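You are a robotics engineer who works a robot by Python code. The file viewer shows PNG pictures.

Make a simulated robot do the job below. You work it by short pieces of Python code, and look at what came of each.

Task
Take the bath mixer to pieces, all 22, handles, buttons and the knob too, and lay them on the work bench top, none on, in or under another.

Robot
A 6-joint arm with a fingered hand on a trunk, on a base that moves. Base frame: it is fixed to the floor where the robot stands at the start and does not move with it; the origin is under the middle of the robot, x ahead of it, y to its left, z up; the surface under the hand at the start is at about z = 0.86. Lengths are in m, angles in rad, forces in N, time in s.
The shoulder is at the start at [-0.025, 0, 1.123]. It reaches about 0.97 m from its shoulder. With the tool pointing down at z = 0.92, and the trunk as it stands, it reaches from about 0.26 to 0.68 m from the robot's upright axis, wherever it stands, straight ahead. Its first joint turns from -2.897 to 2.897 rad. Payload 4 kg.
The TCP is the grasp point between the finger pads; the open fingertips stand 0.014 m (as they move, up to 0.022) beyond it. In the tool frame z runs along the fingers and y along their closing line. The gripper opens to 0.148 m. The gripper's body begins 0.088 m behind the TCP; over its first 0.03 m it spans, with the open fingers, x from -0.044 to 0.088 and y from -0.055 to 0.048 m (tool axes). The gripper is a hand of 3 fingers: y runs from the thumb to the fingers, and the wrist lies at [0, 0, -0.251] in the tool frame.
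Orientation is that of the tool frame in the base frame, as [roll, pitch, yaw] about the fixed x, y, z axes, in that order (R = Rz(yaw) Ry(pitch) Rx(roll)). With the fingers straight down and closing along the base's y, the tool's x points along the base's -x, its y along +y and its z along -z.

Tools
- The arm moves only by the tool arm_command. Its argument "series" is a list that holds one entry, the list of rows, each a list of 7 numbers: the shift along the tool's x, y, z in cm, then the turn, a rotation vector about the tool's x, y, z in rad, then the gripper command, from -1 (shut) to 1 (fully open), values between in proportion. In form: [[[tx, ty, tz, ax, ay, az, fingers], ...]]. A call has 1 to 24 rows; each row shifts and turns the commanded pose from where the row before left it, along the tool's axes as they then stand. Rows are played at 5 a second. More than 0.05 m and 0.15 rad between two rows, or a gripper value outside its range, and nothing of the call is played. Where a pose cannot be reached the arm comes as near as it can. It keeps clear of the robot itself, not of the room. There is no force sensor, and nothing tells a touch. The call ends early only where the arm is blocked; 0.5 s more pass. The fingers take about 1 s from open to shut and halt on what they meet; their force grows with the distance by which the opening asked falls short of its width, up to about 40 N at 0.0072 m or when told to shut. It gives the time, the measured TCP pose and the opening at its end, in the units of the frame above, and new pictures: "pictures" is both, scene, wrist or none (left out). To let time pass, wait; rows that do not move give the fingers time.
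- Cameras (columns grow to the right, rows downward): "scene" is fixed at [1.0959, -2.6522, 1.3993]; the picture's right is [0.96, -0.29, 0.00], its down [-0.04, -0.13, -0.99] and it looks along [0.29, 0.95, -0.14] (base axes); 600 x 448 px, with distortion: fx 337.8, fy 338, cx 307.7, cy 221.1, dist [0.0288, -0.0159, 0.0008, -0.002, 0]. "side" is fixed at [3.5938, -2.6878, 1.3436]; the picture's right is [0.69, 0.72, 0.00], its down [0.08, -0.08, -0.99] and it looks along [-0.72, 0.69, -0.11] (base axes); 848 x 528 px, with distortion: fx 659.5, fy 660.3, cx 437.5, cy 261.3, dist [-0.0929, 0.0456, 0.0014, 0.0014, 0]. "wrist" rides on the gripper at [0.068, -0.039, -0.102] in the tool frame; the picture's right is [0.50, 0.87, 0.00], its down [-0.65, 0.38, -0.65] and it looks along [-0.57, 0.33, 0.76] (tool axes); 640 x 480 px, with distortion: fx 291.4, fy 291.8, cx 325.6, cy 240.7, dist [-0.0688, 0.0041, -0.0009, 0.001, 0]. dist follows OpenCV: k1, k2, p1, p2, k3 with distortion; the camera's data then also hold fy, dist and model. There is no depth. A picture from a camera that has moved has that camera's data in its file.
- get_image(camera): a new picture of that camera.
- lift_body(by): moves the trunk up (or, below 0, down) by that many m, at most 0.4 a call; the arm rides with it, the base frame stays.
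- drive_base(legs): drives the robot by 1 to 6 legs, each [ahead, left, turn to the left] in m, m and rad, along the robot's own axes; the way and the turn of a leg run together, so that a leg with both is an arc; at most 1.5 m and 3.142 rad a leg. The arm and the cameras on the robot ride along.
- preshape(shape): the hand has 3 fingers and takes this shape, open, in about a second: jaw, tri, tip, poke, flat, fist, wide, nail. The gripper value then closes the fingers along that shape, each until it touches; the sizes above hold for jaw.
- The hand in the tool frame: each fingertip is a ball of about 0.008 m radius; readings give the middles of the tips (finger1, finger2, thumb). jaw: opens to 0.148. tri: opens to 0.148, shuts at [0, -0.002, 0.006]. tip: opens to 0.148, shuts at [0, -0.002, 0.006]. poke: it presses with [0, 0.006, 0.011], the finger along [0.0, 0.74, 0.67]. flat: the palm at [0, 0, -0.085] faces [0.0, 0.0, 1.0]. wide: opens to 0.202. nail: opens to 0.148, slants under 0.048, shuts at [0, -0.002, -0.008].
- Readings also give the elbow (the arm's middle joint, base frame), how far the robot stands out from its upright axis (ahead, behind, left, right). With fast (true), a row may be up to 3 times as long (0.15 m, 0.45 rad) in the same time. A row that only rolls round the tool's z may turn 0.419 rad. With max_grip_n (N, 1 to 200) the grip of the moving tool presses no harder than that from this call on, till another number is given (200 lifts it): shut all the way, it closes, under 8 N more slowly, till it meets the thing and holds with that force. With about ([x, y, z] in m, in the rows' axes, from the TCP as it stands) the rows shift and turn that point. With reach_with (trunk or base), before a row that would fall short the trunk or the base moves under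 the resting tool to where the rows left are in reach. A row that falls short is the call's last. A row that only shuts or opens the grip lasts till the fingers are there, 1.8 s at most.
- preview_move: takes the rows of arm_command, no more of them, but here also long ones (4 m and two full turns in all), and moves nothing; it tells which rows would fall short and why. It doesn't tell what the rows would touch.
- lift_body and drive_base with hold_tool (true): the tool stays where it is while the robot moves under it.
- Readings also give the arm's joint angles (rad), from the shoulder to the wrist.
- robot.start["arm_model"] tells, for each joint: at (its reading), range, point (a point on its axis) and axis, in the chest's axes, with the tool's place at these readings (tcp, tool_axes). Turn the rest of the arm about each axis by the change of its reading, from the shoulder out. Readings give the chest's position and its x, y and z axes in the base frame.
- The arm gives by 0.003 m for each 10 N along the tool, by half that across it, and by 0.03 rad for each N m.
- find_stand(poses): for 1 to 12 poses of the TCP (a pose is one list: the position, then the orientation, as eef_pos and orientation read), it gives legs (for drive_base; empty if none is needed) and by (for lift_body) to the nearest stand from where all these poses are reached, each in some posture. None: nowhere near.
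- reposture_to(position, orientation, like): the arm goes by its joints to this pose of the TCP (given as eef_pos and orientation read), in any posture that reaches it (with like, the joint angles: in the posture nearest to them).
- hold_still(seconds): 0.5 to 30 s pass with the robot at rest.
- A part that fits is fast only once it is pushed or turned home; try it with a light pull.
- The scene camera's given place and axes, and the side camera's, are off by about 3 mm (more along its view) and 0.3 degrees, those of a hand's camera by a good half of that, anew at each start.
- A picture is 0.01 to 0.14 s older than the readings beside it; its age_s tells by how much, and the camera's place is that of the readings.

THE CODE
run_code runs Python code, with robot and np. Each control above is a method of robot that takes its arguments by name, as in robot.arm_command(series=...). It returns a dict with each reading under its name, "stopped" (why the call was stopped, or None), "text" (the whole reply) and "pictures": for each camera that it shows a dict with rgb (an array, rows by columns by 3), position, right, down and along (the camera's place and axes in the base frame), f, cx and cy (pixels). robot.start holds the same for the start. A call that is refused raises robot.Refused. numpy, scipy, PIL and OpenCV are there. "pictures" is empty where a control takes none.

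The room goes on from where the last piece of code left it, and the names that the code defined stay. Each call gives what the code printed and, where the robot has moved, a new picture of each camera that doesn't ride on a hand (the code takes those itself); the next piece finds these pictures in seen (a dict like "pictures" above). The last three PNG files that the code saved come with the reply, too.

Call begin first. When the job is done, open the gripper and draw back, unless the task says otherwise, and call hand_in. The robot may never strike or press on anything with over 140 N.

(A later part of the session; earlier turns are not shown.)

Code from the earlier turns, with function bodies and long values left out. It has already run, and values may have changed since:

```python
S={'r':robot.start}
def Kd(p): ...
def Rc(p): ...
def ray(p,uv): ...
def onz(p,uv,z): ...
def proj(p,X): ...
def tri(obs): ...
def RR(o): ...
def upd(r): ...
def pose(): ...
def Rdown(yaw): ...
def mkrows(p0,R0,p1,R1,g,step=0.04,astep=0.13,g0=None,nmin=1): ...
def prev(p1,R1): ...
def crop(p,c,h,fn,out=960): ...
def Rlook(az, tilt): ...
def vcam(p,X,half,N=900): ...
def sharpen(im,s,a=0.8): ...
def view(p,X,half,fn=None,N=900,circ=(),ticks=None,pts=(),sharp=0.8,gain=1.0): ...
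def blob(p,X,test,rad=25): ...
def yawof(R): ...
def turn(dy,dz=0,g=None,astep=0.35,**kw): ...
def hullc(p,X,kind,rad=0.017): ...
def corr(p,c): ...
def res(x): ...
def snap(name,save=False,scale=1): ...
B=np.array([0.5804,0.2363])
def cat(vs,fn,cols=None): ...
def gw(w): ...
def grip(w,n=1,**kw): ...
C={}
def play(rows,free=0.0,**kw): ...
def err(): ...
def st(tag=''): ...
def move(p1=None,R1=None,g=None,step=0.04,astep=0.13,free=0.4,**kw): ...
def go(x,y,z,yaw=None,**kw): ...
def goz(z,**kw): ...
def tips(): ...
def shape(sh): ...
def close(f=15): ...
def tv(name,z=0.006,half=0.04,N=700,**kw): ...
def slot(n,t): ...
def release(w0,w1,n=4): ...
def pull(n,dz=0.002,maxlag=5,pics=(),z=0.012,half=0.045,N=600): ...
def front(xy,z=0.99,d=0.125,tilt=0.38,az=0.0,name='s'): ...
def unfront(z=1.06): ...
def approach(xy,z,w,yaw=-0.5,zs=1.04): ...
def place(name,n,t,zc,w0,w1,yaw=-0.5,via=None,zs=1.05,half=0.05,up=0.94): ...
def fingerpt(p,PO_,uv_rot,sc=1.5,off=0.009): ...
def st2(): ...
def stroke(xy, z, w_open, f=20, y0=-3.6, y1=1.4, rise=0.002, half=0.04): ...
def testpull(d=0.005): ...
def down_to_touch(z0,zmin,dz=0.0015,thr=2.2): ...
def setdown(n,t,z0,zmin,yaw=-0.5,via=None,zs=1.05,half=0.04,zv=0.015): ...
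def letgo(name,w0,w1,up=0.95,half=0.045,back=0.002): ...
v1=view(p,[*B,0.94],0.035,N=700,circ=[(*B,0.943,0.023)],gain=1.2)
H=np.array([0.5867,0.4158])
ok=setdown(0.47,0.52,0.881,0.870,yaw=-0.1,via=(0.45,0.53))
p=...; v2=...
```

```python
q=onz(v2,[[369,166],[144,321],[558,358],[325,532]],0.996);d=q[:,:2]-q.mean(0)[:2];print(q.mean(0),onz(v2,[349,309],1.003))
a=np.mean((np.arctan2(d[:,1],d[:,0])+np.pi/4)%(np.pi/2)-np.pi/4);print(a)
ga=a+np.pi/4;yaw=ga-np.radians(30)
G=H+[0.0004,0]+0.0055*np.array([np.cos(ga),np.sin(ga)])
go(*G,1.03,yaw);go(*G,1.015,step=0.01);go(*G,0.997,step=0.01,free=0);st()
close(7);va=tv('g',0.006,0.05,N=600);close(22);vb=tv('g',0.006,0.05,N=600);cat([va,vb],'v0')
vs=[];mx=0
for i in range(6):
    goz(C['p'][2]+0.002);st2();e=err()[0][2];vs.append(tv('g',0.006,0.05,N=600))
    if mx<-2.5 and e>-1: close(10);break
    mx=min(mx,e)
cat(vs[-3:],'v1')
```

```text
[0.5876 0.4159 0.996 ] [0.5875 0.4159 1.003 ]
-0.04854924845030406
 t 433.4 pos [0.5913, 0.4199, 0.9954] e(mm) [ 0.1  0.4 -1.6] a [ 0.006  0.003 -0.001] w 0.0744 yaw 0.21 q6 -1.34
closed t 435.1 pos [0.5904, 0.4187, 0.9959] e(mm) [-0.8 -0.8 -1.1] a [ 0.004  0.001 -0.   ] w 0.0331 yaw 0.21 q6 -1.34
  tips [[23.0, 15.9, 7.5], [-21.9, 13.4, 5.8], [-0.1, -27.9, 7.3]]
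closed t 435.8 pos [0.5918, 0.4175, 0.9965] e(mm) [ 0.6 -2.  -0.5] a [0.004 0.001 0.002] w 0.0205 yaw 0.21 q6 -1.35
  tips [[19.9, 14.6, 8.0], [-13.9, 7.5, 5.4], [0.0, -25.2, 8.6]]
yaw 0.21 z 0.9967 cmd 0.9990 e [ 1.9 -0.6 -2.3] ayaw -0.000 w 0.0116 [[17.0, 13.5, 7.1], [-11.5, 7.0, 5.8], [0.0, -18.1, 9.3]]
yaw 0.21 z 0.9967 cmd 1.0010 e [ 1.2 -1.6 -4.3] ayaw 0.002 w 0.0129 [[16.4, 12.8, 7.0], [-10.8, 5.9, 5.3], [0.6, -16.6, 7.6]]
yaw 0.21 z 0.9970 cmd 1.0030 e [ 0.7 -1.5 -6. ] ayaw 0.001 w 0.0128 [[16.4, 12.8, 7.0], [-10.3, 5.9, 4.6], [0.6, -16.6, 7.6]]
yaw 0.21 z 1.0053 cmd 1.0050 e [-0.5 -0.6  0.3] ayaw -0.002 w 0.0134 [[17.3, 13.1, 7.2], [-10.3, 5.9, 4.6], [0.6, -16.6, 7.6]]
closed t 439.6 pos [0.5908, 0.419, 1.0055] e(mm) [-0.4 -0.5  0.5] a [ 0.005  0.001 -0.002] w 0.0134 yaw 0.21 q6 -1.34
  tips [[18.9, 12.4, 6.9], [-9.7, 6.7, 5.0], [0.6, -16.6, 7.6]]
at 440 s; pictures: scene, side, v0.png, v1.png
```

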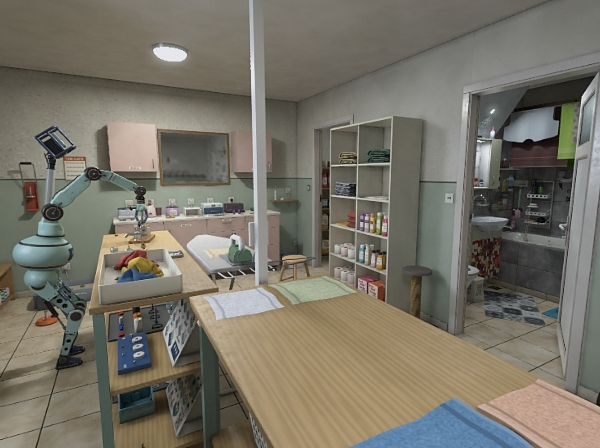

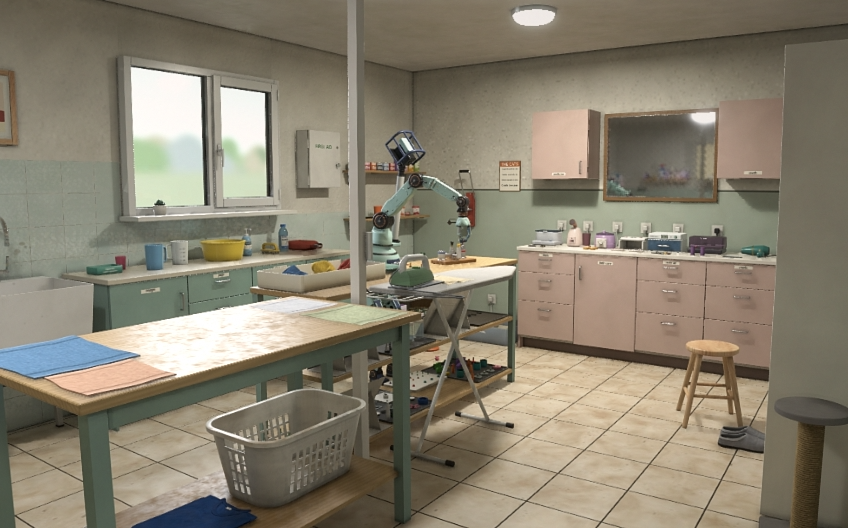

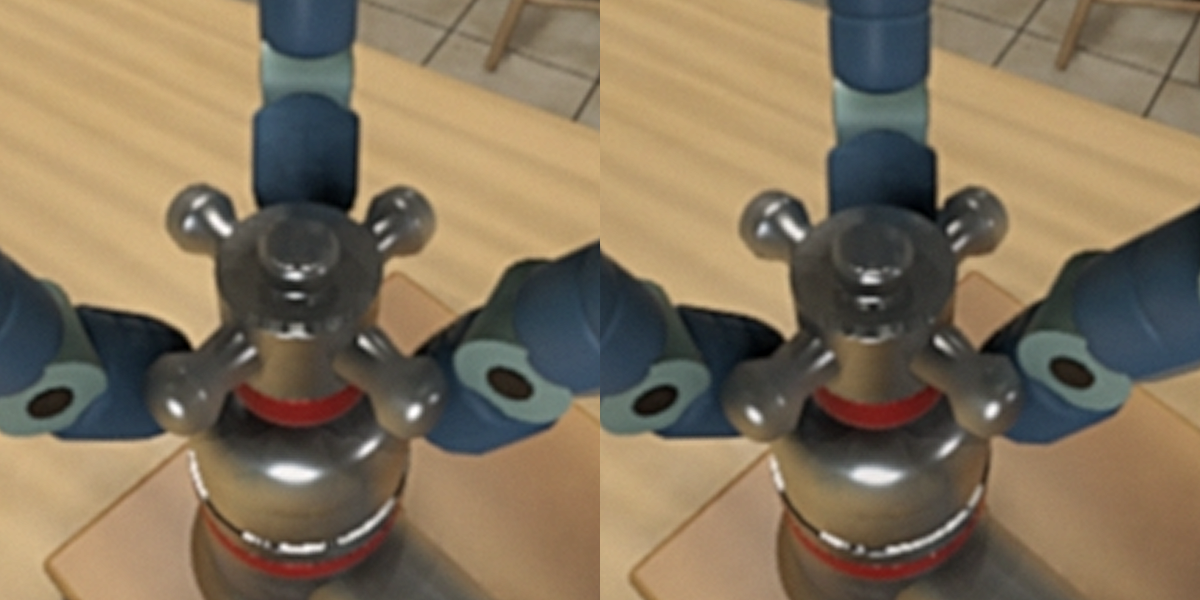

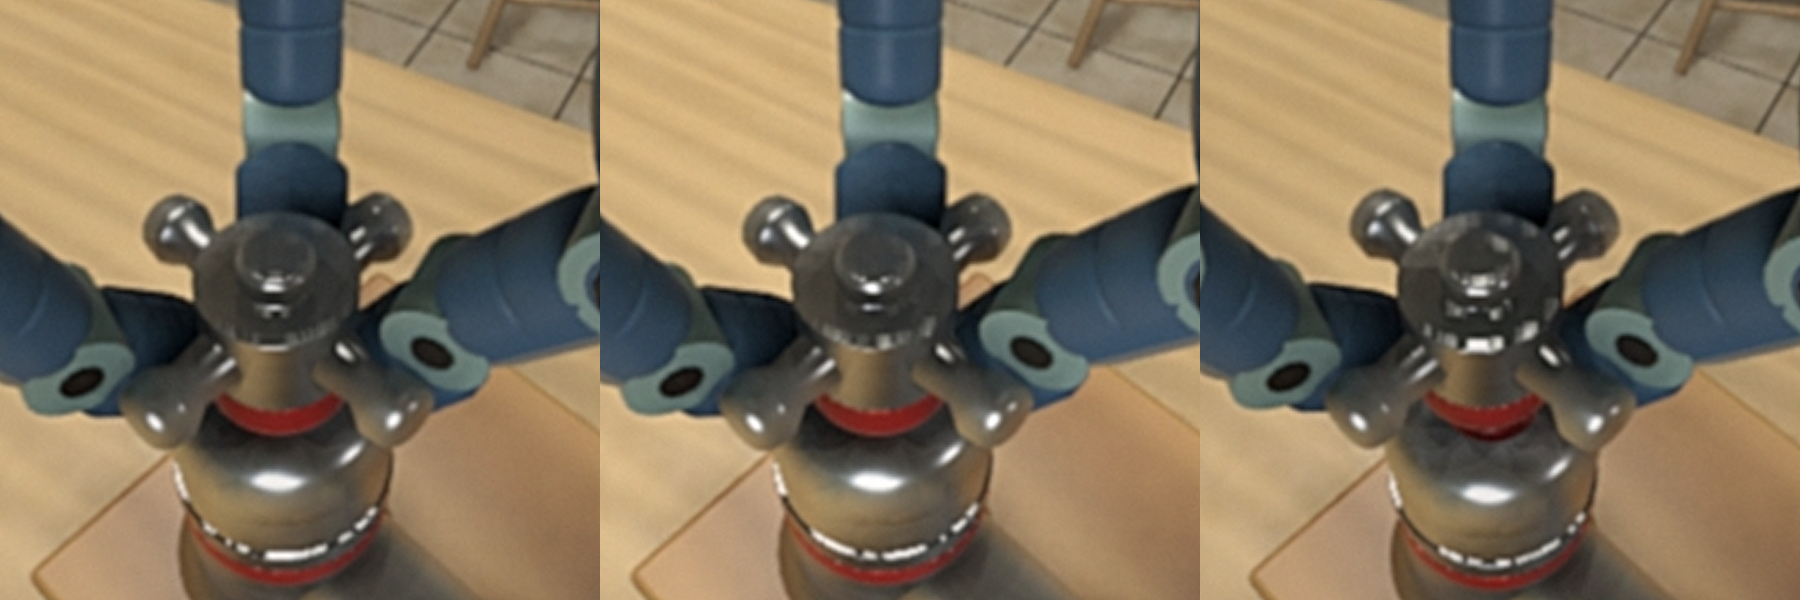

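```python
goz(1.015,step=0.003);st2();goz(1.04,step=0.005);st2()
v1=tv('g',0.02,0.05,N=600,fn='v1')
ok=setdown(0.56,0.52,0.886,0.872,yaw=0.2,half=0.05)
if ok: letgo('hot handle',0.016,0.078,back=0.003,half=0.06)
```

```text
yaw 0.21 z 1.0147 cmd 1.0150 e [ 0.2 -0.8 -0.3] ayaw -0.002 w 0.0130 [[18.6, 13.6, 7.0], [-11.2, 7.2, 5.0], [0.6, -16.6, 7.6]]
yaw 0.21 z 1.0395 cmd 1.0400 e [ 1.5  0.4 -0.5] ayaw -0.002 w 0.0137 [[16.6, 13.4, 7.0], [-9.6, 7.8, 4.6], [-0.5, -16.1, 6.9]]
touch ['0.8852/1.1', '0.8836/1.0', '0.8809/-0.2', '0.8809/1.3', '0.8790/0.9', '0.8774/0.8', '0.8769/1.8', '0.8788/5.2'] w 0.015
released t 459.1 pos [0.4377, 0.6252, 0.8768] e(mm) [-0.5 -1.3  0.2] a [ 0.    -0.001  0.   ] w 0.0773 yaw 0.20 q6 -0.82
at 461 s; pictures: scene, side, v1.png, v0.png
```

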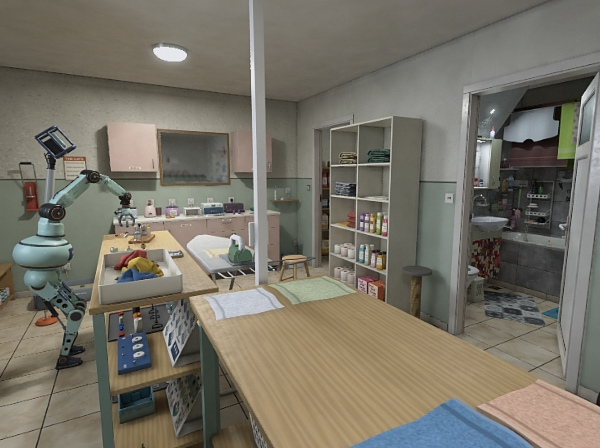

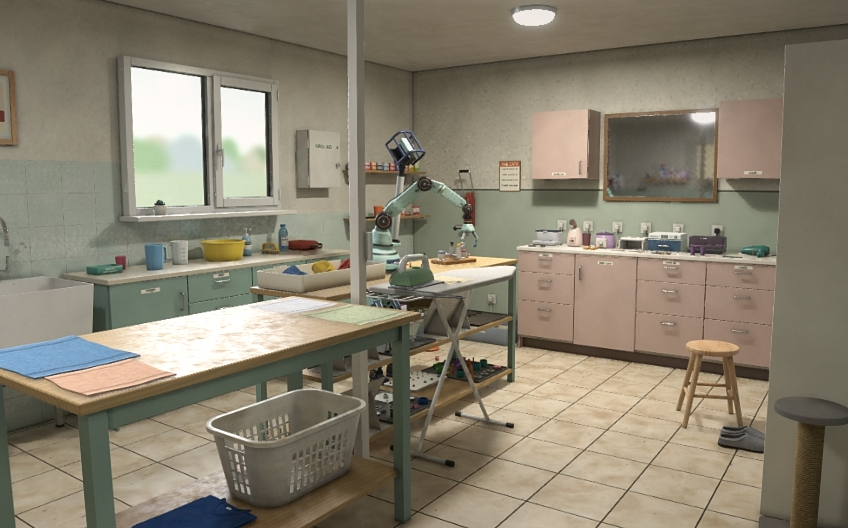

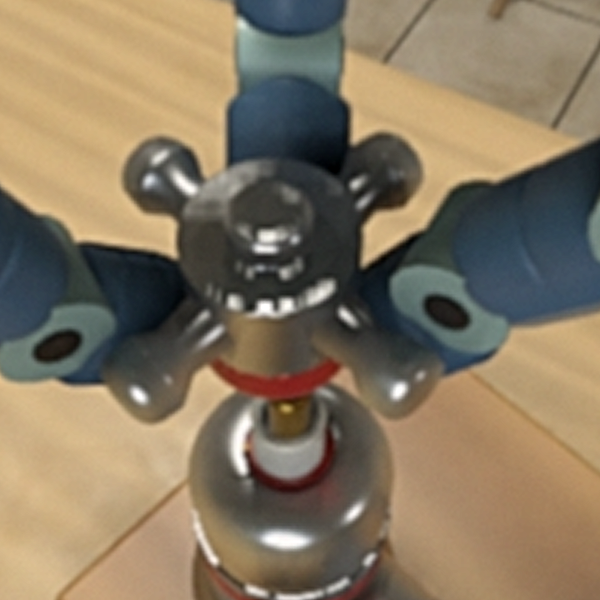

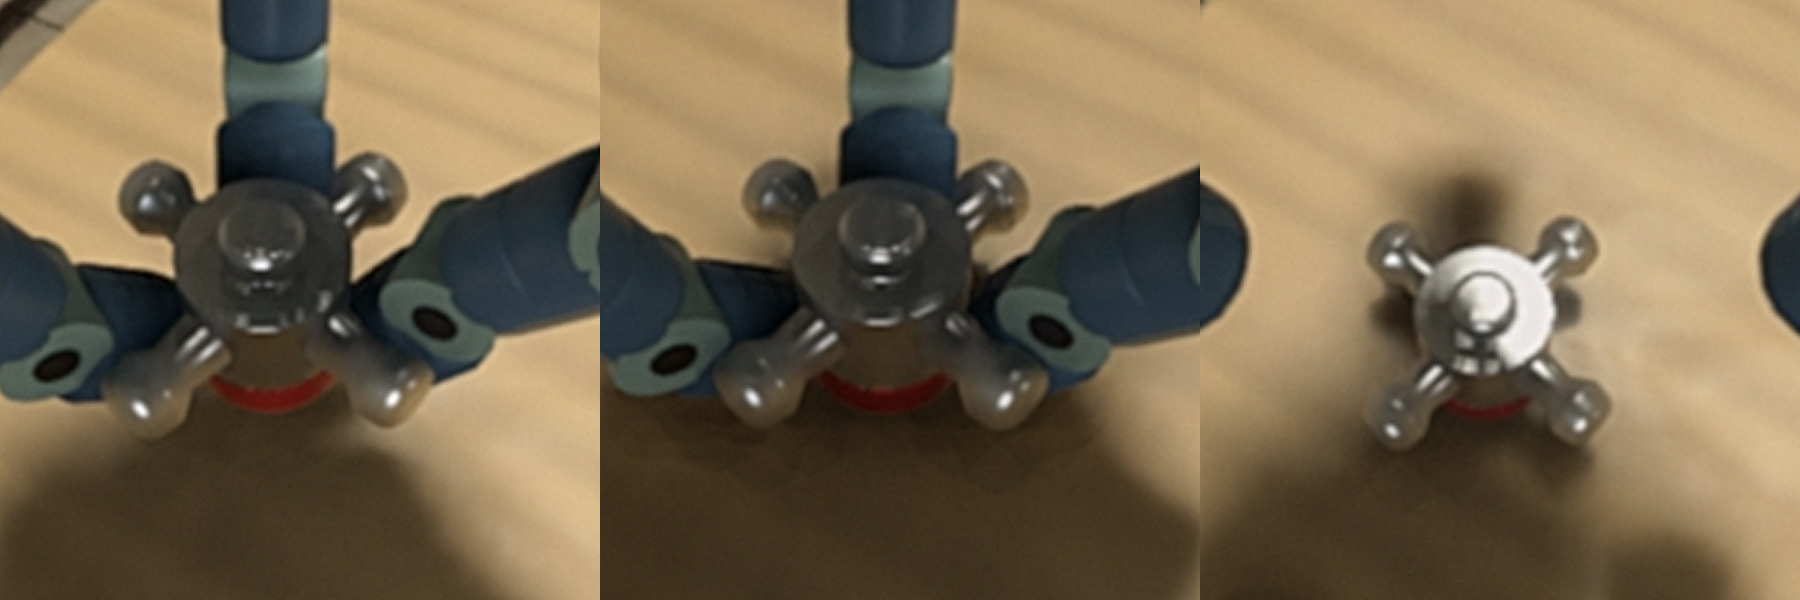

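```python
H=np.array([0.587,0.4158])
goz(1.04)
approach(H,0.9895,0.034)
va=tv('g',0.006,0.035,N=600)
close(6);vb=tv('g',0.006,0.035,N=600);cat([va,vb],'v0')
pull(5,dz=0.003,maxlag=4.5,pics=(0,2,4),z=0.01,half=0.035)
```

```text
at t 468.1 pos [0.5882, 0.4135, 0.9908] e(mm) [ 1.2 -2.3  1.3] a [ 0.007 -0.001 -0.002] w 0.0341 yaw -0.50 q6 -0.63
closed t 469.8 pos [0.588, 0.4138, 0.9913] e(mm) [ 1.  -2.   1.8] a [ 0.007 -0.001 -0.002] w 0.0108 yaw -0.50 q6 -0.63
  tips [[11.5, 7.2, 5.7], [-10.4, 6.6, 5.8], [-0.4, -12.6, 4.3]]
  cmd 0.9925 e [ 0.  -1.3 -0.7] w 0.0109 [[11.5, 7.2, 5.7], [-11.8, 6.7, 5.5], [-0.4, -12.6, 4.3]]
  cmd 0.9955 e [-0.2 -1.  -1.4] w 0.0109 [[11.5, 7.2, 5.7], [-11.0, 6.8, 4.6], [-0.4, -12.6, 4.3]]
  cmd 0.9985 e [ 0.3 -0.8  0. ] w 0.0108 [[13.4, 7.1, 6.3], [-11.1, 7.0, 5.0], [-0.1, -11.7, 6.8]]
  cmd 1.0015 e [ 0.1 -0.4 -0.5] w 0.0107 [[12.2, 6.3, 7.9], [-12.3, 6.6, 5.8], [0.8, -13.0, 6.9]]
  cmd 1.0045 e [-0.2 -0.2  0.3] w 0.0107 [[12.8, 6.4, 5.5], [-12.3, 6.6, 5.8], [0.8, -13.0, 6.9]]
at 473 s; pictures: scene, side, v0.png, v1.png
```

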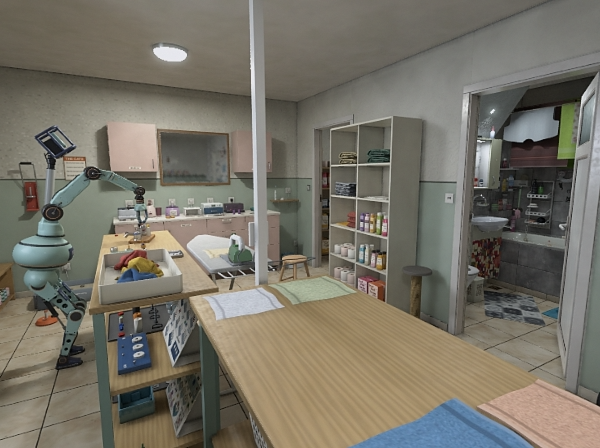

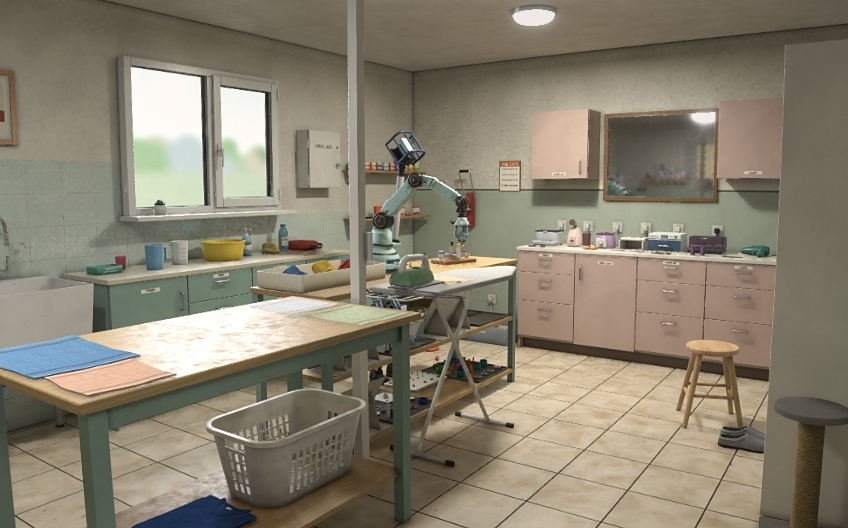

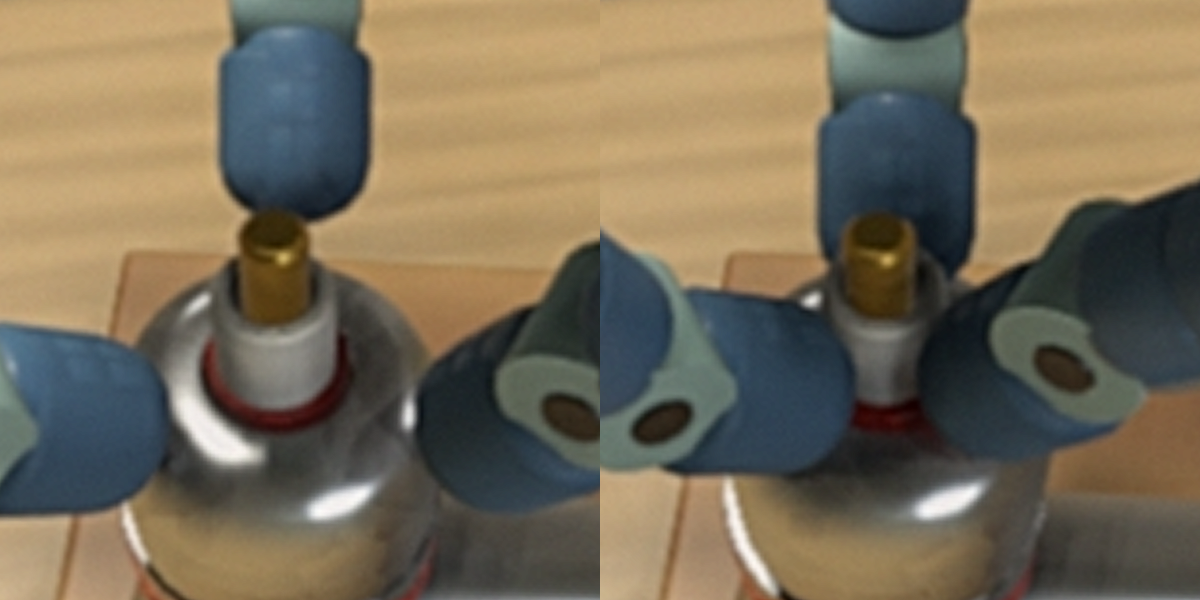

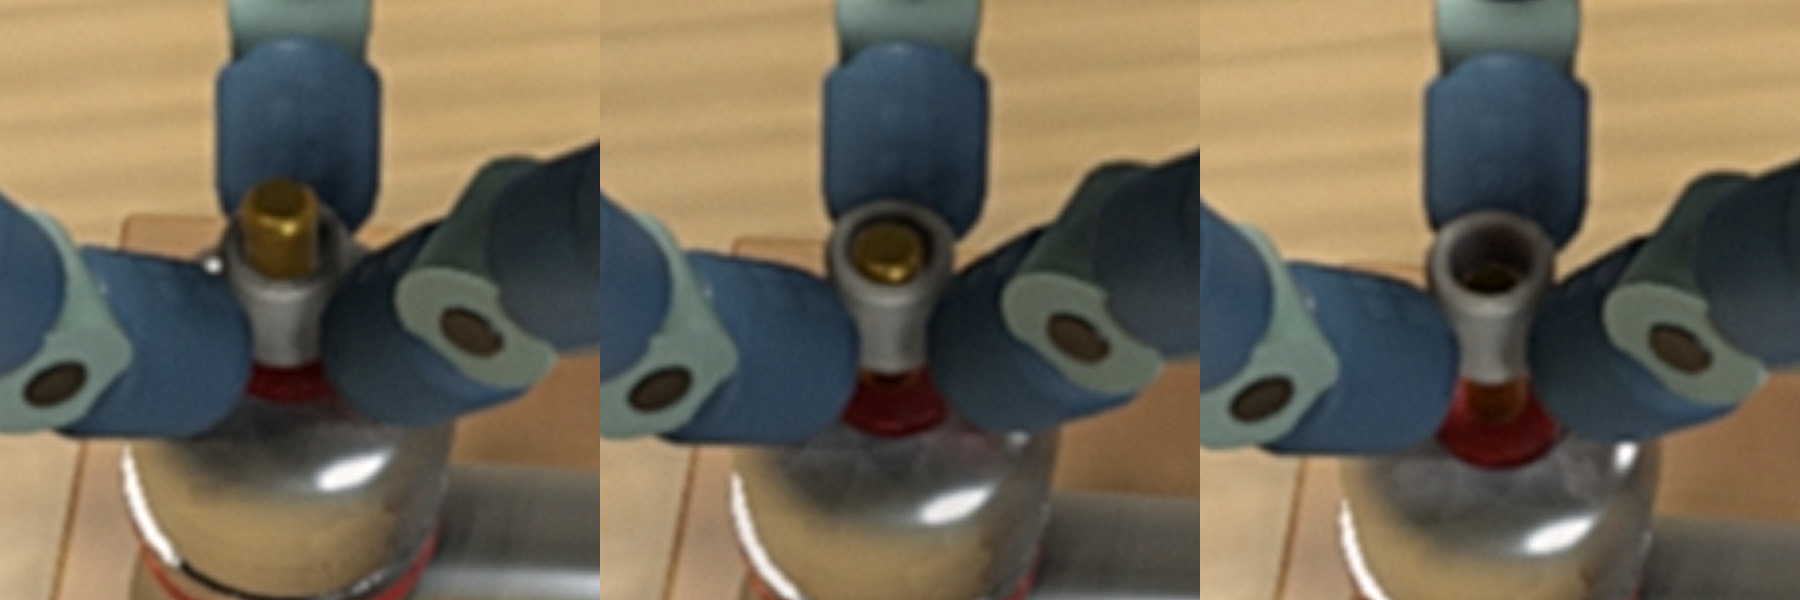

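```python
goz(1.028,step=0.004);st2()
ok=setdown(0.65,0.51,0.882,0.871,yaw=-0.1,half=0.035,zs=1.04)
if ok:
    letgo('hot sleeve',0.011,0.036,back=0.0035)
    goz(1.04);approach(H,0.9605,0.064)
    close(7);close(12)
    pull(4,pics=(0,1,3),z=0.0,half=0.05,maxlag=4)
```

```text
yaw -0.50 z 1.0282 cmd 1.0280 e [0.6 0.7 0.2] ayaw -0.001 w 0.0107 [[12.8, 6.4, 5.5], [-12.3, 6.6, 5.8], [-0.4, -12.0, 5.5]]
touch ['0.8815/0.9', '0.8783/-0.8', '0.8758/-1.8', '0.8759/-0.2', '0.8756/1.0', '0.8750/1.9', '0.8749/3.3'] w 0.0109
released t 485.3 pos [0.5289, 0.6355, 0.8725] e(mm) [ 0.8 -0.9 -2.6] a [0.002 0.002 0.002] w 0.0352 yaw -0.10 q6 -0.66
at t 493.3 pos [0.5868, 0.4166, 0.9608] e(mm) [-0.2  0.8  0.3] a [-0.001  0.    -0.001] w 0.0639 yaw -0.50 q6 -0.62
closed t 494.8 pos [0.5869, 0.4169, 0.9605] e(mm) [-0.1  1.1  0. ] a [-0.001  0.    -0.001] w 0.0425 yaw -0.50 q6 -0.62
  tips [[24.2, 13.5, 5.7], [-25.1, 14.1, 6.2], [0.1, -28.4, 4.7]]
closed t 495.4 pos [0.5868, 0.4168, 0.9605] e(mm) [-0.2  1.   0. ] a [-0.001  0.    -0.001] w 0.0431 yaw -0.50 q6 -0.62
  tips [[24.2, 13.5, 5.7], [-23.4, 13.7, 5.5], [0.1, -28.4, 4.7]]
  cmd 0.9625 e [ 0.3  0.8 -0.1] w 0.0426 [[24.2, 13.5, 5.7], [-23.4, 13.7, 5.5], [0.1, -28.4, 4.7]]
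  cmd 0.9645 e [-0.1  0.5 -0.2] w 0.0426 [[24.2, 13.5, 5.7], [-23.4, 13.7, 5.5], [0.1, -28.4, 4.7]]
  cmd 0.9665 e [0.9 0.7 0.7] w 0.0426 [[24.2, 13.5, 5.7], [-23.4, 13.7, 5.5], [0.1, -28.4, 4.7]]
  cmd 0.9685 e [1.  1.7 1.3] w 0.0426 [[24.2, 13.5, 5.7], [-23.4, 13.7, 5.5], [0.1, -28.4, 4.7]]
at 498 s; pictures: scene, side, v0.png, v1.png
```

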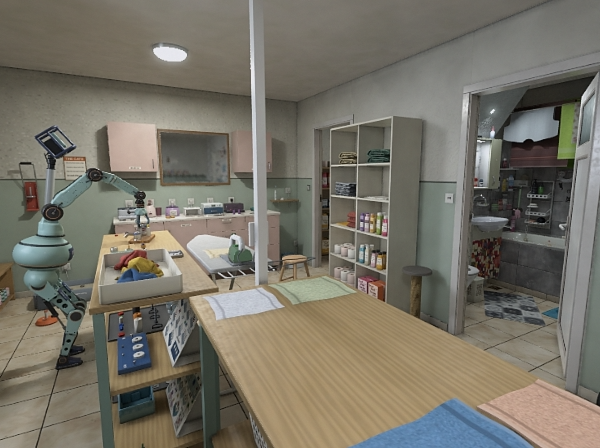

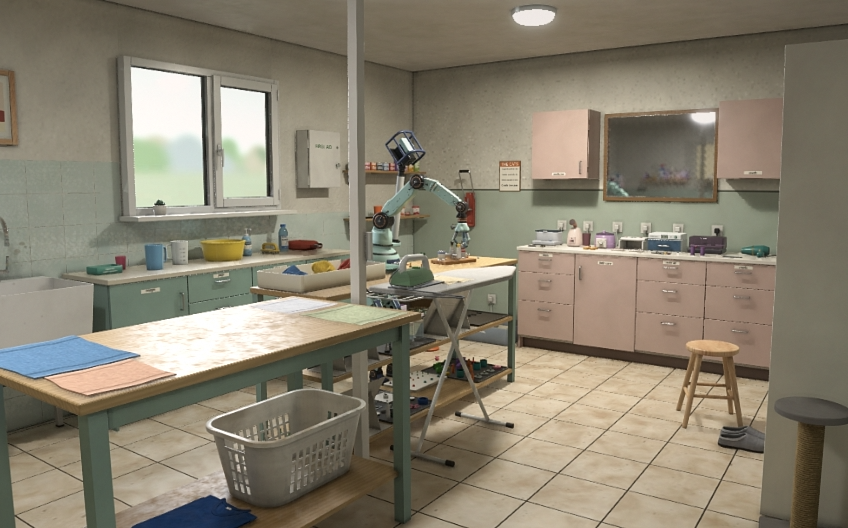

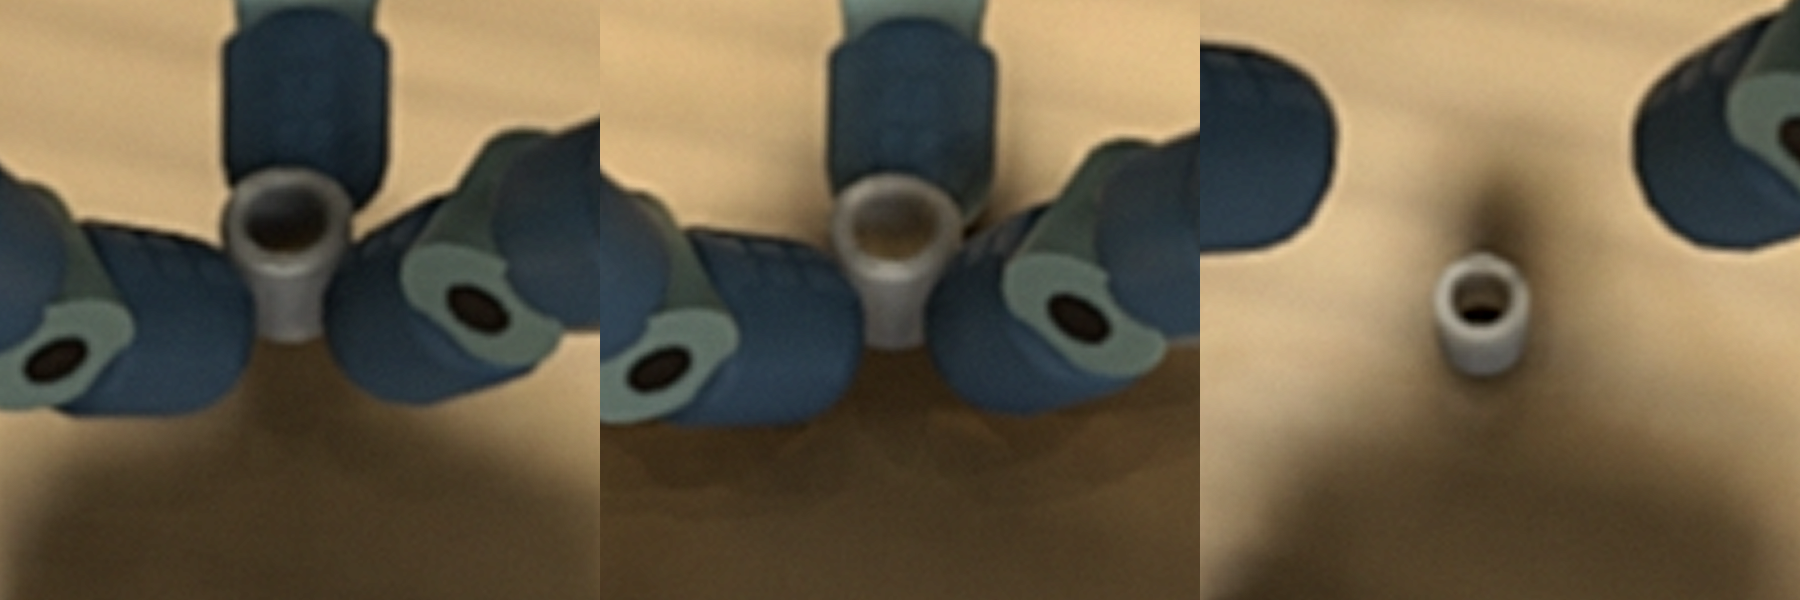

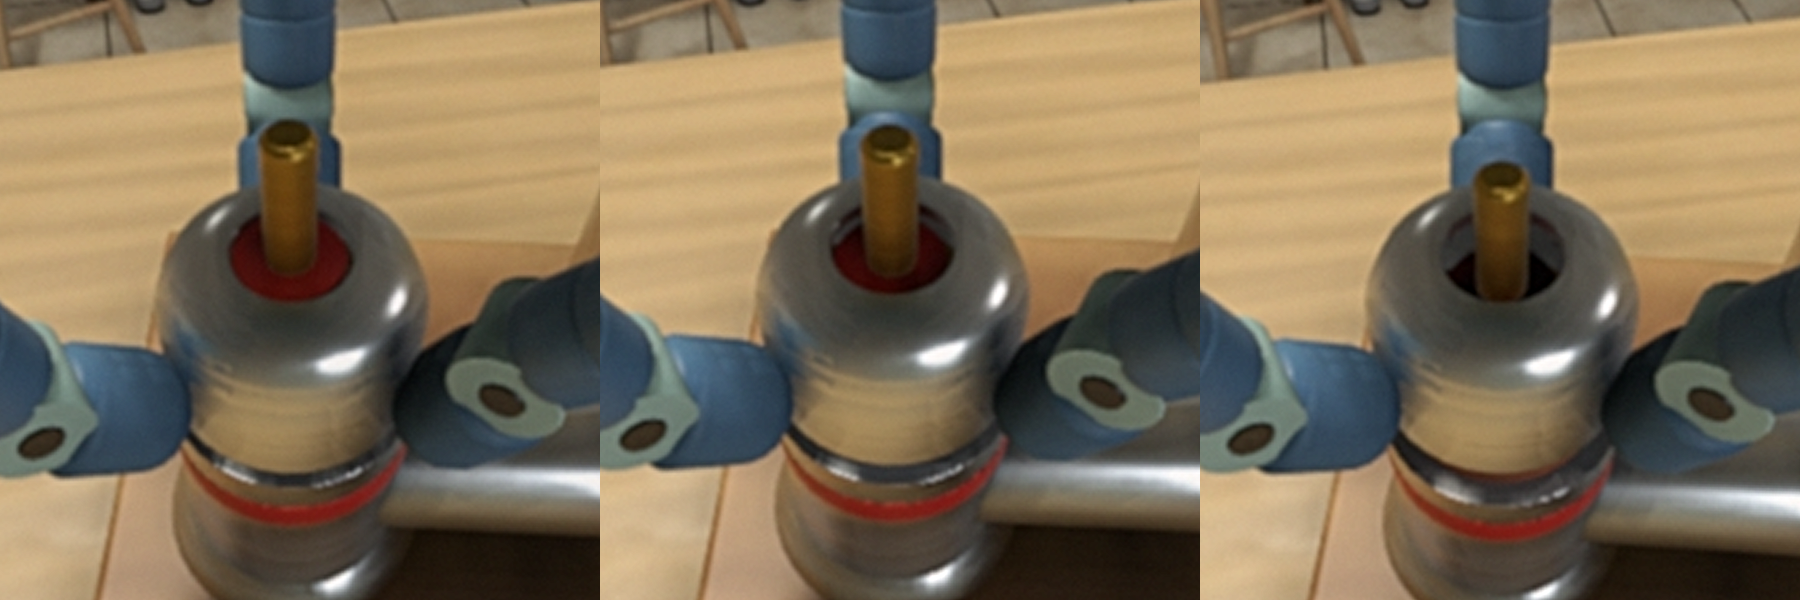

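```python
goz(0.99,step=0.004);goz(1.03,step=0.006);st2()
ok=setdown(0.46,0.425,0.882,0.870,yaw=-0.1,half=0.05,zs=1.04)
if ok:
    letgo('hot shroud',0.043,0.066,back=0.0035,half=0.055)
    goz(1.04);go(*H,1.04,-0.5);grip(0.05)
    v1=view(snap('h2'),[*H,0.965],0.04,N=600,circ=[(*H,0.943,0.023)])
    turn(-3.3-S['yaw']);go(*H,0.99,step=0.02);go(*H,0.975,step=0.01)
    vs=stroke(H,0.965,0.048,f=25,y0=-3.3,y1=1.6,rise=0.002)
    cat([v1]+vs,'v1')
```

```text
yaw -0.50 z 1.0324 cmd 1.0300 e [-0.1  0.7  2.4] ayaw -0.001 w 0.0417 [[24.3, 13.1, 5.2], [-24.0, 13.5, 6.0], [0.1, -28.4, 4.7]]
touch ['0.8813/0.6', '0.8806/1.4', '0.8782/0.5', '0.8765/0.3', '0.8746/-0.1', '0.8743/1.1', '0.8741/2.4', '0.8738/3.6'] w 0.0424
released t 513.0 pos [0.3603, 0.5117, 0.8757] e(mm) [-0.6 -0.1  2. ] a [ 0.004 -0.001  0.002] w 0.0684 yaw -0.10 q6 -0.49
open t 524.4 pos [0.5877, 0.4162, 0.964] e(mm) [ 0.5  0.3 -0.7] a [-0.001  0.     0.   ] w 0.0503 yaw -3.30 q6 2.17
closed t 525.9 pos [0.588, 0.416, 0.9641] e(mm) [ 0.8  0.1 -0.6] a [-0.001  0.     0.   ] w 0.0298 yaw -3.30 q6 2.17
  tips [[17.6, 9.5, 5.6], [-19.6, 11.0, 6.2], [0.1, -22.1, 4.8]]
closed t 526.6 pos [0.5878, 0.4164, 0.9635] e(mm) [ 0.6  0.5 -1.2] a [ 0.001 -0.     0.   ] w 0.0281 yaw -3.30 q6 2.17
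  tips [[16.9, 9.4, 5.0], [-18.3, 10.9, 4.9], [0.3, -19.9, 4.6]]
yaw -2.32 z 0.9634 cmd 0.9651 e [-1.6 -1.4 -1.7] ayaw 0.006 w 0.0282 [[19.6, 8.6, 5.2], [-13.4, 11.6, 5.6], [0.3, -19.9, 4.6]]
yaw -1.34 z 0.9654 cmd 0.9655 e [ 0.1 -2.1 -0.1] ayaw -0.001 w 0.0281 [[18.9, 10.0, 4.1], [-14.8, 11.2, 5.0], [0.3, -19.9, 4.6]]
yaw -0.36 z 0.9656 cmd 0.9659 e [-0.9  0.1 -0.3] ayaw 0.005 w 0.0281 [[18.5, 10.6, 5.7], [-15.7, 10.5, 5.5], [0.3, -19.9, 4.6]]
yaw 0.62 z 0.9656 cmd 0.9663 e [ 0.9  1.  -0.7] ayaw 0.003 w 0.0284 [[18.5, 10.6, 5.7], [-16.3, 10.3, 5.4], [-0.5, -19.2, 4.4]]
yaw 1.60 z 0.9662 cmd 0.9667 e [-0.5  1.6 -0.5] ayaw 0.005 w 0.0284 [[18.5, 10.6, 5.7], [-16.3, 10.3, 5.4], [-0.5, -19.2, 4.4]]
at 536 s; pictures: scene, side, v0.png, v1.png
```

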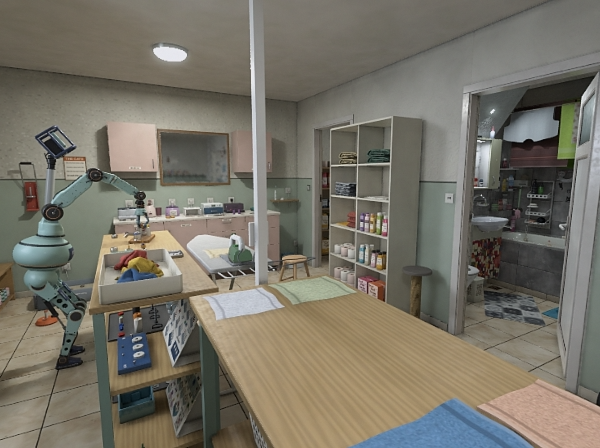

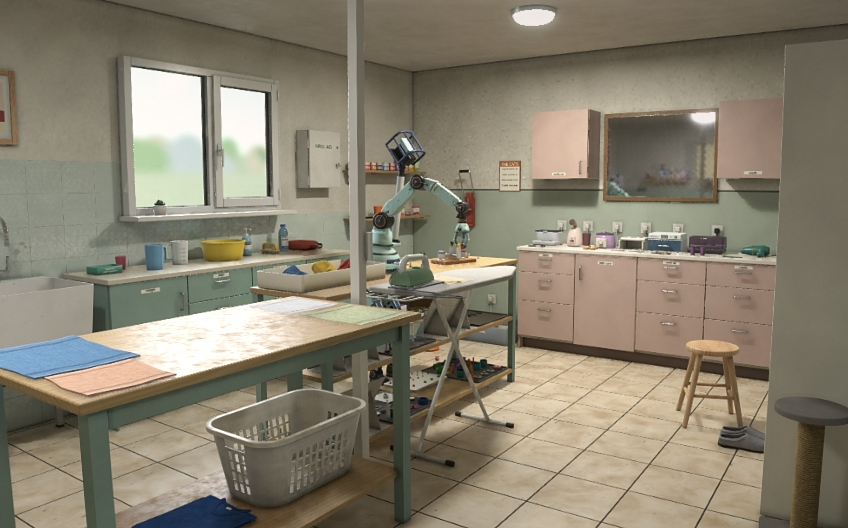

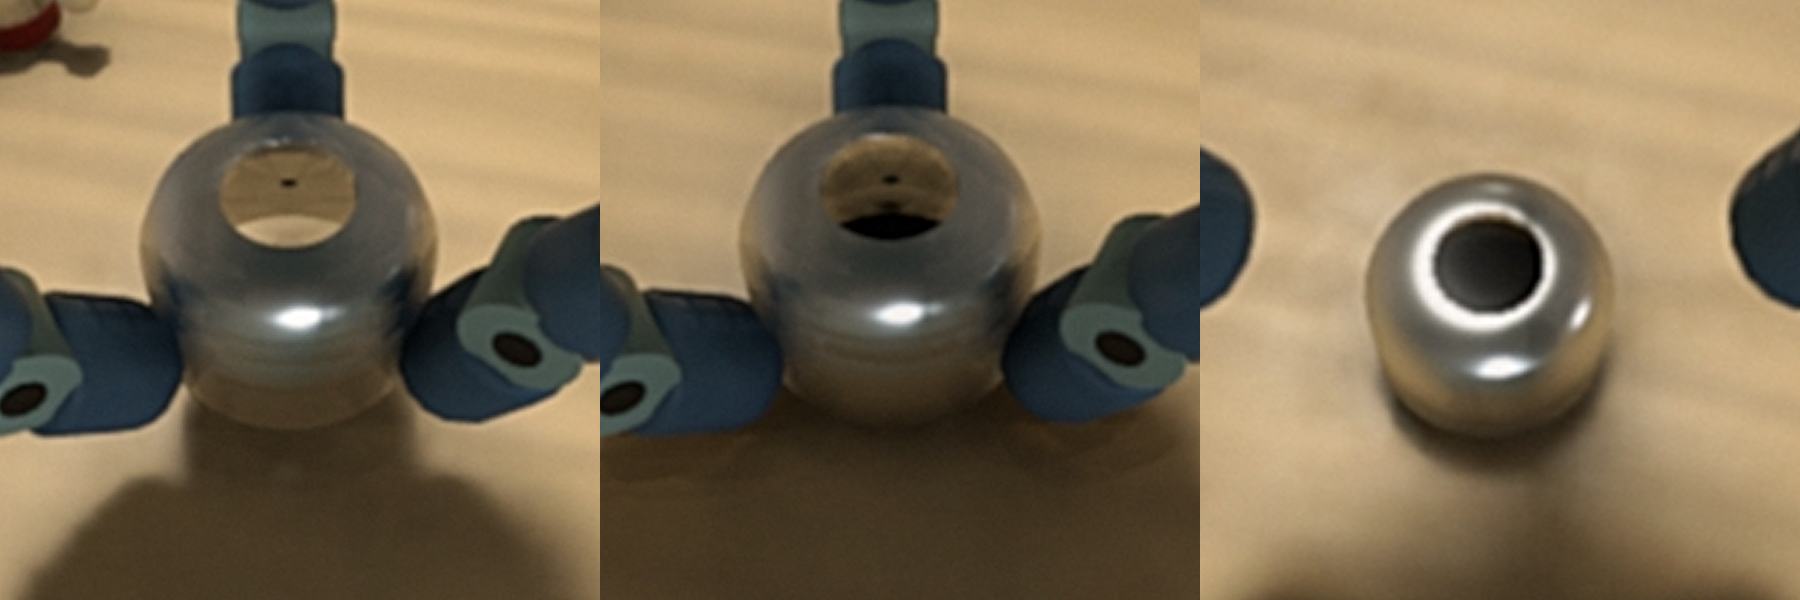

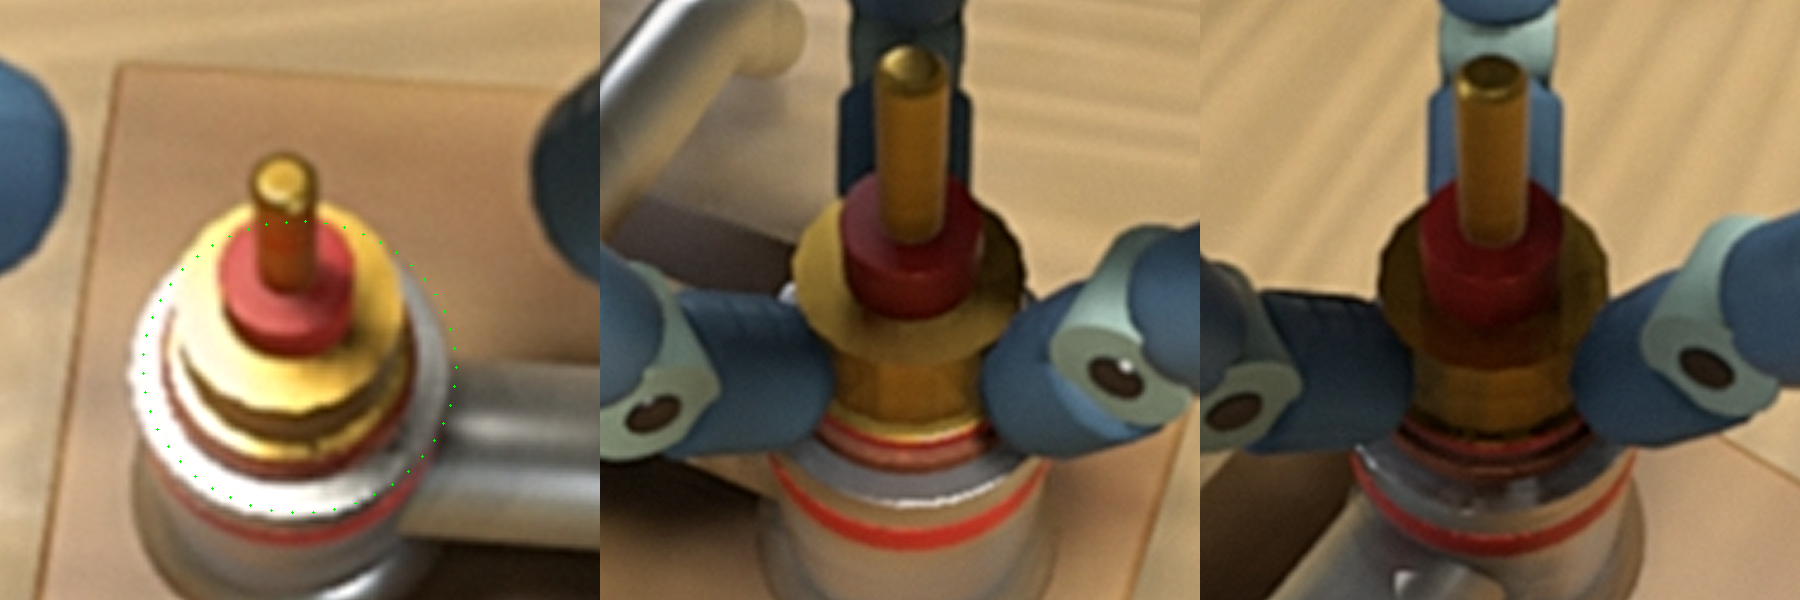

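```python
z=0.9665
for k in range(4):
    goz(z);release(0.028,0.048,3)
    vs=stroke(H,z,0.048,y0=-3.4,y1=1.6,rise=0.0025)
    d=testpull(0.0045);print('rise',d);vs.append(tv('g',0.004,0.04,N=600));cat(vs,'v1')
    if d>0.0032: break
    z+=0.0017
```

```text
released t 538.2 pos [0.5866, 0.4159, 0.9689] e(mm) [-0.6 -0.   2.4] a [-0.001  0.     0.001] w 0.0474 yaw 1.60 q6 -2.73
open t 542.1 pos [0.5868, 0.4161, 0.9675] e(mm) [-0.1  0.2  0.7] a [0.003 0.001 0.002] w 0.0475 yaw -3.40 q6 2.27
closed t 543.8 pos [0.5867, 0.4171, 0.9684] e(mm) [-0.2  1.2  1.6] a [0.003 0.001 0.002] w 0.0256 yaw -3.40 q6 2.27
  tips [[18.2, 11.3, 5.1], [-18.5, 10.7, 6.0], [0.0, -21.1, 6.2]]
closed t 544.3 pos [0.5865, 0.4171, 0.968] e(mm) [-0.4  1.2  1.2] a [0.003 0.001 0.002] w 0.0256 yaw -3.40 q6 2.27
  tips [[18.2, 11.3, 5.1], [-15.7, 10.5, 4.6], [0.6, -20.1, 5.5]]
yaw -2.40 z 0.9683 cmd 0.9673 e [-0.6  0.7  1. ] ayaw 0.001 w 0.0256 [[18.7, 9.2, 5.4], [-15.7, 10.5, 4.6], [0.6, -20.1, 5.5]]
yaw -1.40 z 0.9685 cmd 0.9678 e [-1.   0.2  0.7] ayaw 0.002 w 0.0255 [[18.7, 9.2, 5.4], [-15.7, 10.5, 4.6], [0.6, -20.1, 5.5]]
yaw -0.40 z 0.9688 cmd 0.9683 e [-0.7  0.4  0.5] ayaw 0.006 w 0.0255 [[18.7, 9.2, 5.4], [-15.7, 10.5, 4.6], [0.6, -20.1, 5.5]]
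yaw 0.60 z 0.9689 cmd 0.9688 e [-0.4  0.5  0.1] ayaw 0.008 w 0.0256 [[17.8, 11.3, 4.3], [-18.6, 9.1, 4.4], [0.6, -20.1, 5.5]]
yaw 1.60 z 0.9692 cmd 0.9693 e [-0.3  0.6 -0.1] ayaw 0.007 w 0.0255 [[18.1, 9.7, 5.2], [-18.1, 10.4, 4.8], [0.6, -20.1, 5.5]]
yaw 1.60 z 0.9708 cmd 0.9737 e [-0.5  0.7 -2.9] ayaw 0.001 w 0.0257 [[18.0, 9.4, 6.6], [-16.8, 9.8, 5.7], [0.6, -20.1, 5.5]]
rise 0.0016000000000000458
released t 556.0 pos [0.5865, 0.4157, 0.9708] e(mm) [-0.4 -0.2  2.6] a [-0.001  0.004  0.001] w 0.0487 yaw 1.60 q6 -2.73
open t 560.1 pos [0.5882, 0.4149, 0.9718] e(mm) [ 0.8 -0.6  2.5] a [0.001 0.001 0.002] w 0.0488 yaw -3.40 q6 2.27
closed t 561.6 pos [0.5882, 0.4149, 0.9714] e(mm) [ 0.8 -0.6  2.1] a [0.001 0.001 0.002] w 0.0294 yaw -3.40 q6 2.26
  tips [[17.8, 11.4, 4.8], [-17.5, 10.6, 5.0], [-0.2, -21.9, 6.3]]
closed t 562.3 pos [0.5883, 0.4148, 0.9714] e(mm) [ 0.9 -0.7  2.1] a [ 0.    -0.001  0.004] w 0.0275 yaw -3.40 q6 2.26
  tips [[18.4, 9.7, 5.5], [-18.1, 10.0, 5.2], [0.5, -21.7, 6.0]]
yaw -2.40 z 0.9717 cmd 0.9698 e [ 1.2 -0.5  1.9] ayaw 0.006 w 0.0274 [[16.0, 10.2, 5.4], [-16.9, 10.2, 5.4], [0.7, -20.7, 5.3]]
yaw -1.40 z 0.9721 cmd 0.9703 e [-0.5  0.6  1.8] ayaw 0.007 w 0.0274 [[16.0, 10.2, 5.4], [-16.9, 10.2, 5.4], [0.7, -20.7, 5.3]]
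yaw -0.40 z 0.9726 cmd 0.9708 e [-0.7  0.7  1.8] ayaw 0.009 w 0.0276 [[17.6, 11.5, 5.3], [-17.8, 10.7, 5.0], [0.7, -20.7, 5.3]]
yaw 0.60 z 0.9720 cmd 0.9713 e [-0.4  0.8  0.7] ayaw 0.009 w 0.0276 [[17.4, 9.9, 4.8], [-17.8, 10.7, 5.0], [0.7, -20.7, 5.3]]
yaw 1.60 z 0.9723 cmd 0.9718 e [-0.7  0.6  0.5] ayaw 0.008 w 0.0274 [[17.4, 9.9, 4.8], [-17.8, 10.7, 5.0], [0.7, -20.7, 5.3]]
yaw 1.60 z 0.9732 cmd 0.9768 e [-1.2 -0.3 -3.6] ayaw 0.010 w 0.0276 [[17.4, 9.9, 4.8], [-17.8, 10.7, 5.0], [0.7, -20.7, 5.3]]
rise 0.0008999999999999009
released t 574.1 pos [0.5858, 0.4138, 0.9734] e(mm) [-1.6 -1.7  3.5] a [0.003 0.001 0.002] w 0.0487 yaw 1.60 q6 -2.74
open t 578.0 pos [0.5873, 0.4149, 0.9731] e(mm) [ 0.2 -0.6  2.2] a [-0.     0.     0.005] w 0.0487 yaw -3.40 q6 2.26
closed t 579.9 pos [0.5859, 0.4154, 0.973] e(mm) [-1.2 -0.1  2.1] a [ 0.002 -0.     0.006] w 0.028 yaw -3.40 q6 2.26
  tips [[19.0, 10.9, 5.0], [-17.3, 9.9, 5.5], [-0.5, -22.2, 5.8]]
closed t 580.6 pos [0.5859, 0.4155, 0.9727] e(mm) [-1.2 -0.   1.8] a [ 0.002 -0.     0.006] w 0.0279 yaw -3.40 q6 2.26
  tips [[17.8, 10.4, 5.4], [-17.7, 10.3, 4.6], [-0.1, -21.7, 6.6]]
yaw -2.40 z 0.9730 cmd 0.9714 e [-0.9 -0.1  1.6] ayaw 0.007 w 0.0279 [[18.0, 10.4, 4.8], [-17.7, 10.3, 4.6], [0.3, -20.5, 4.6]]
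yaw -1.40 z 0.9722 cmd 0.9719 e [ 0.  -1.1  0.3] ayaw 0.007 w 0.0282 [[18.0, 10.4, 4.8], [-17.3, 11.2, 4.9], [-0.1, -19.9, 5.1]]
yaw -0.40 z 0.9727 cmd 0.9724 e [ 0.4 -0.9  0.3] ayaw 0.008 w 0.0277 [[18.0, 10.4, 4.8], [-17.3, 11.2, 4.9], [-0.1, -19.9, 5.1]]
yaw 0.60 z 0.9744 cmd 0.9729 e [-0.8  0.4  1.5] ayaw 0.004 w 0.0280 [[16.7, 10.4, 5.4], [-17.3, 11.2, 4.9], [-0.1, -19.9, 5.1]]
yaw 1.60 z 0.9764 cmd 0.9734 e [ 0.2 -0.2  3. ] ayaw 0.011 w 0.0280 [[17.6, 9.9, 4.8], [-16.1, 12.0, 4.6], [-0.1, -19.9, 5.1]]
yaw 1.60 z 0.9835 cmd 0.9809 e [-0.4  0.1  2.6] ayaw 0.006 w 0.0277 [[15.8, 10.9, 5.4], [-17.8, 10.3, 5.9], [-0.1, -19.9, 5.1]]
rise 0.007099999999999995
at 591 s; pictures: scene, side, v1.png
```

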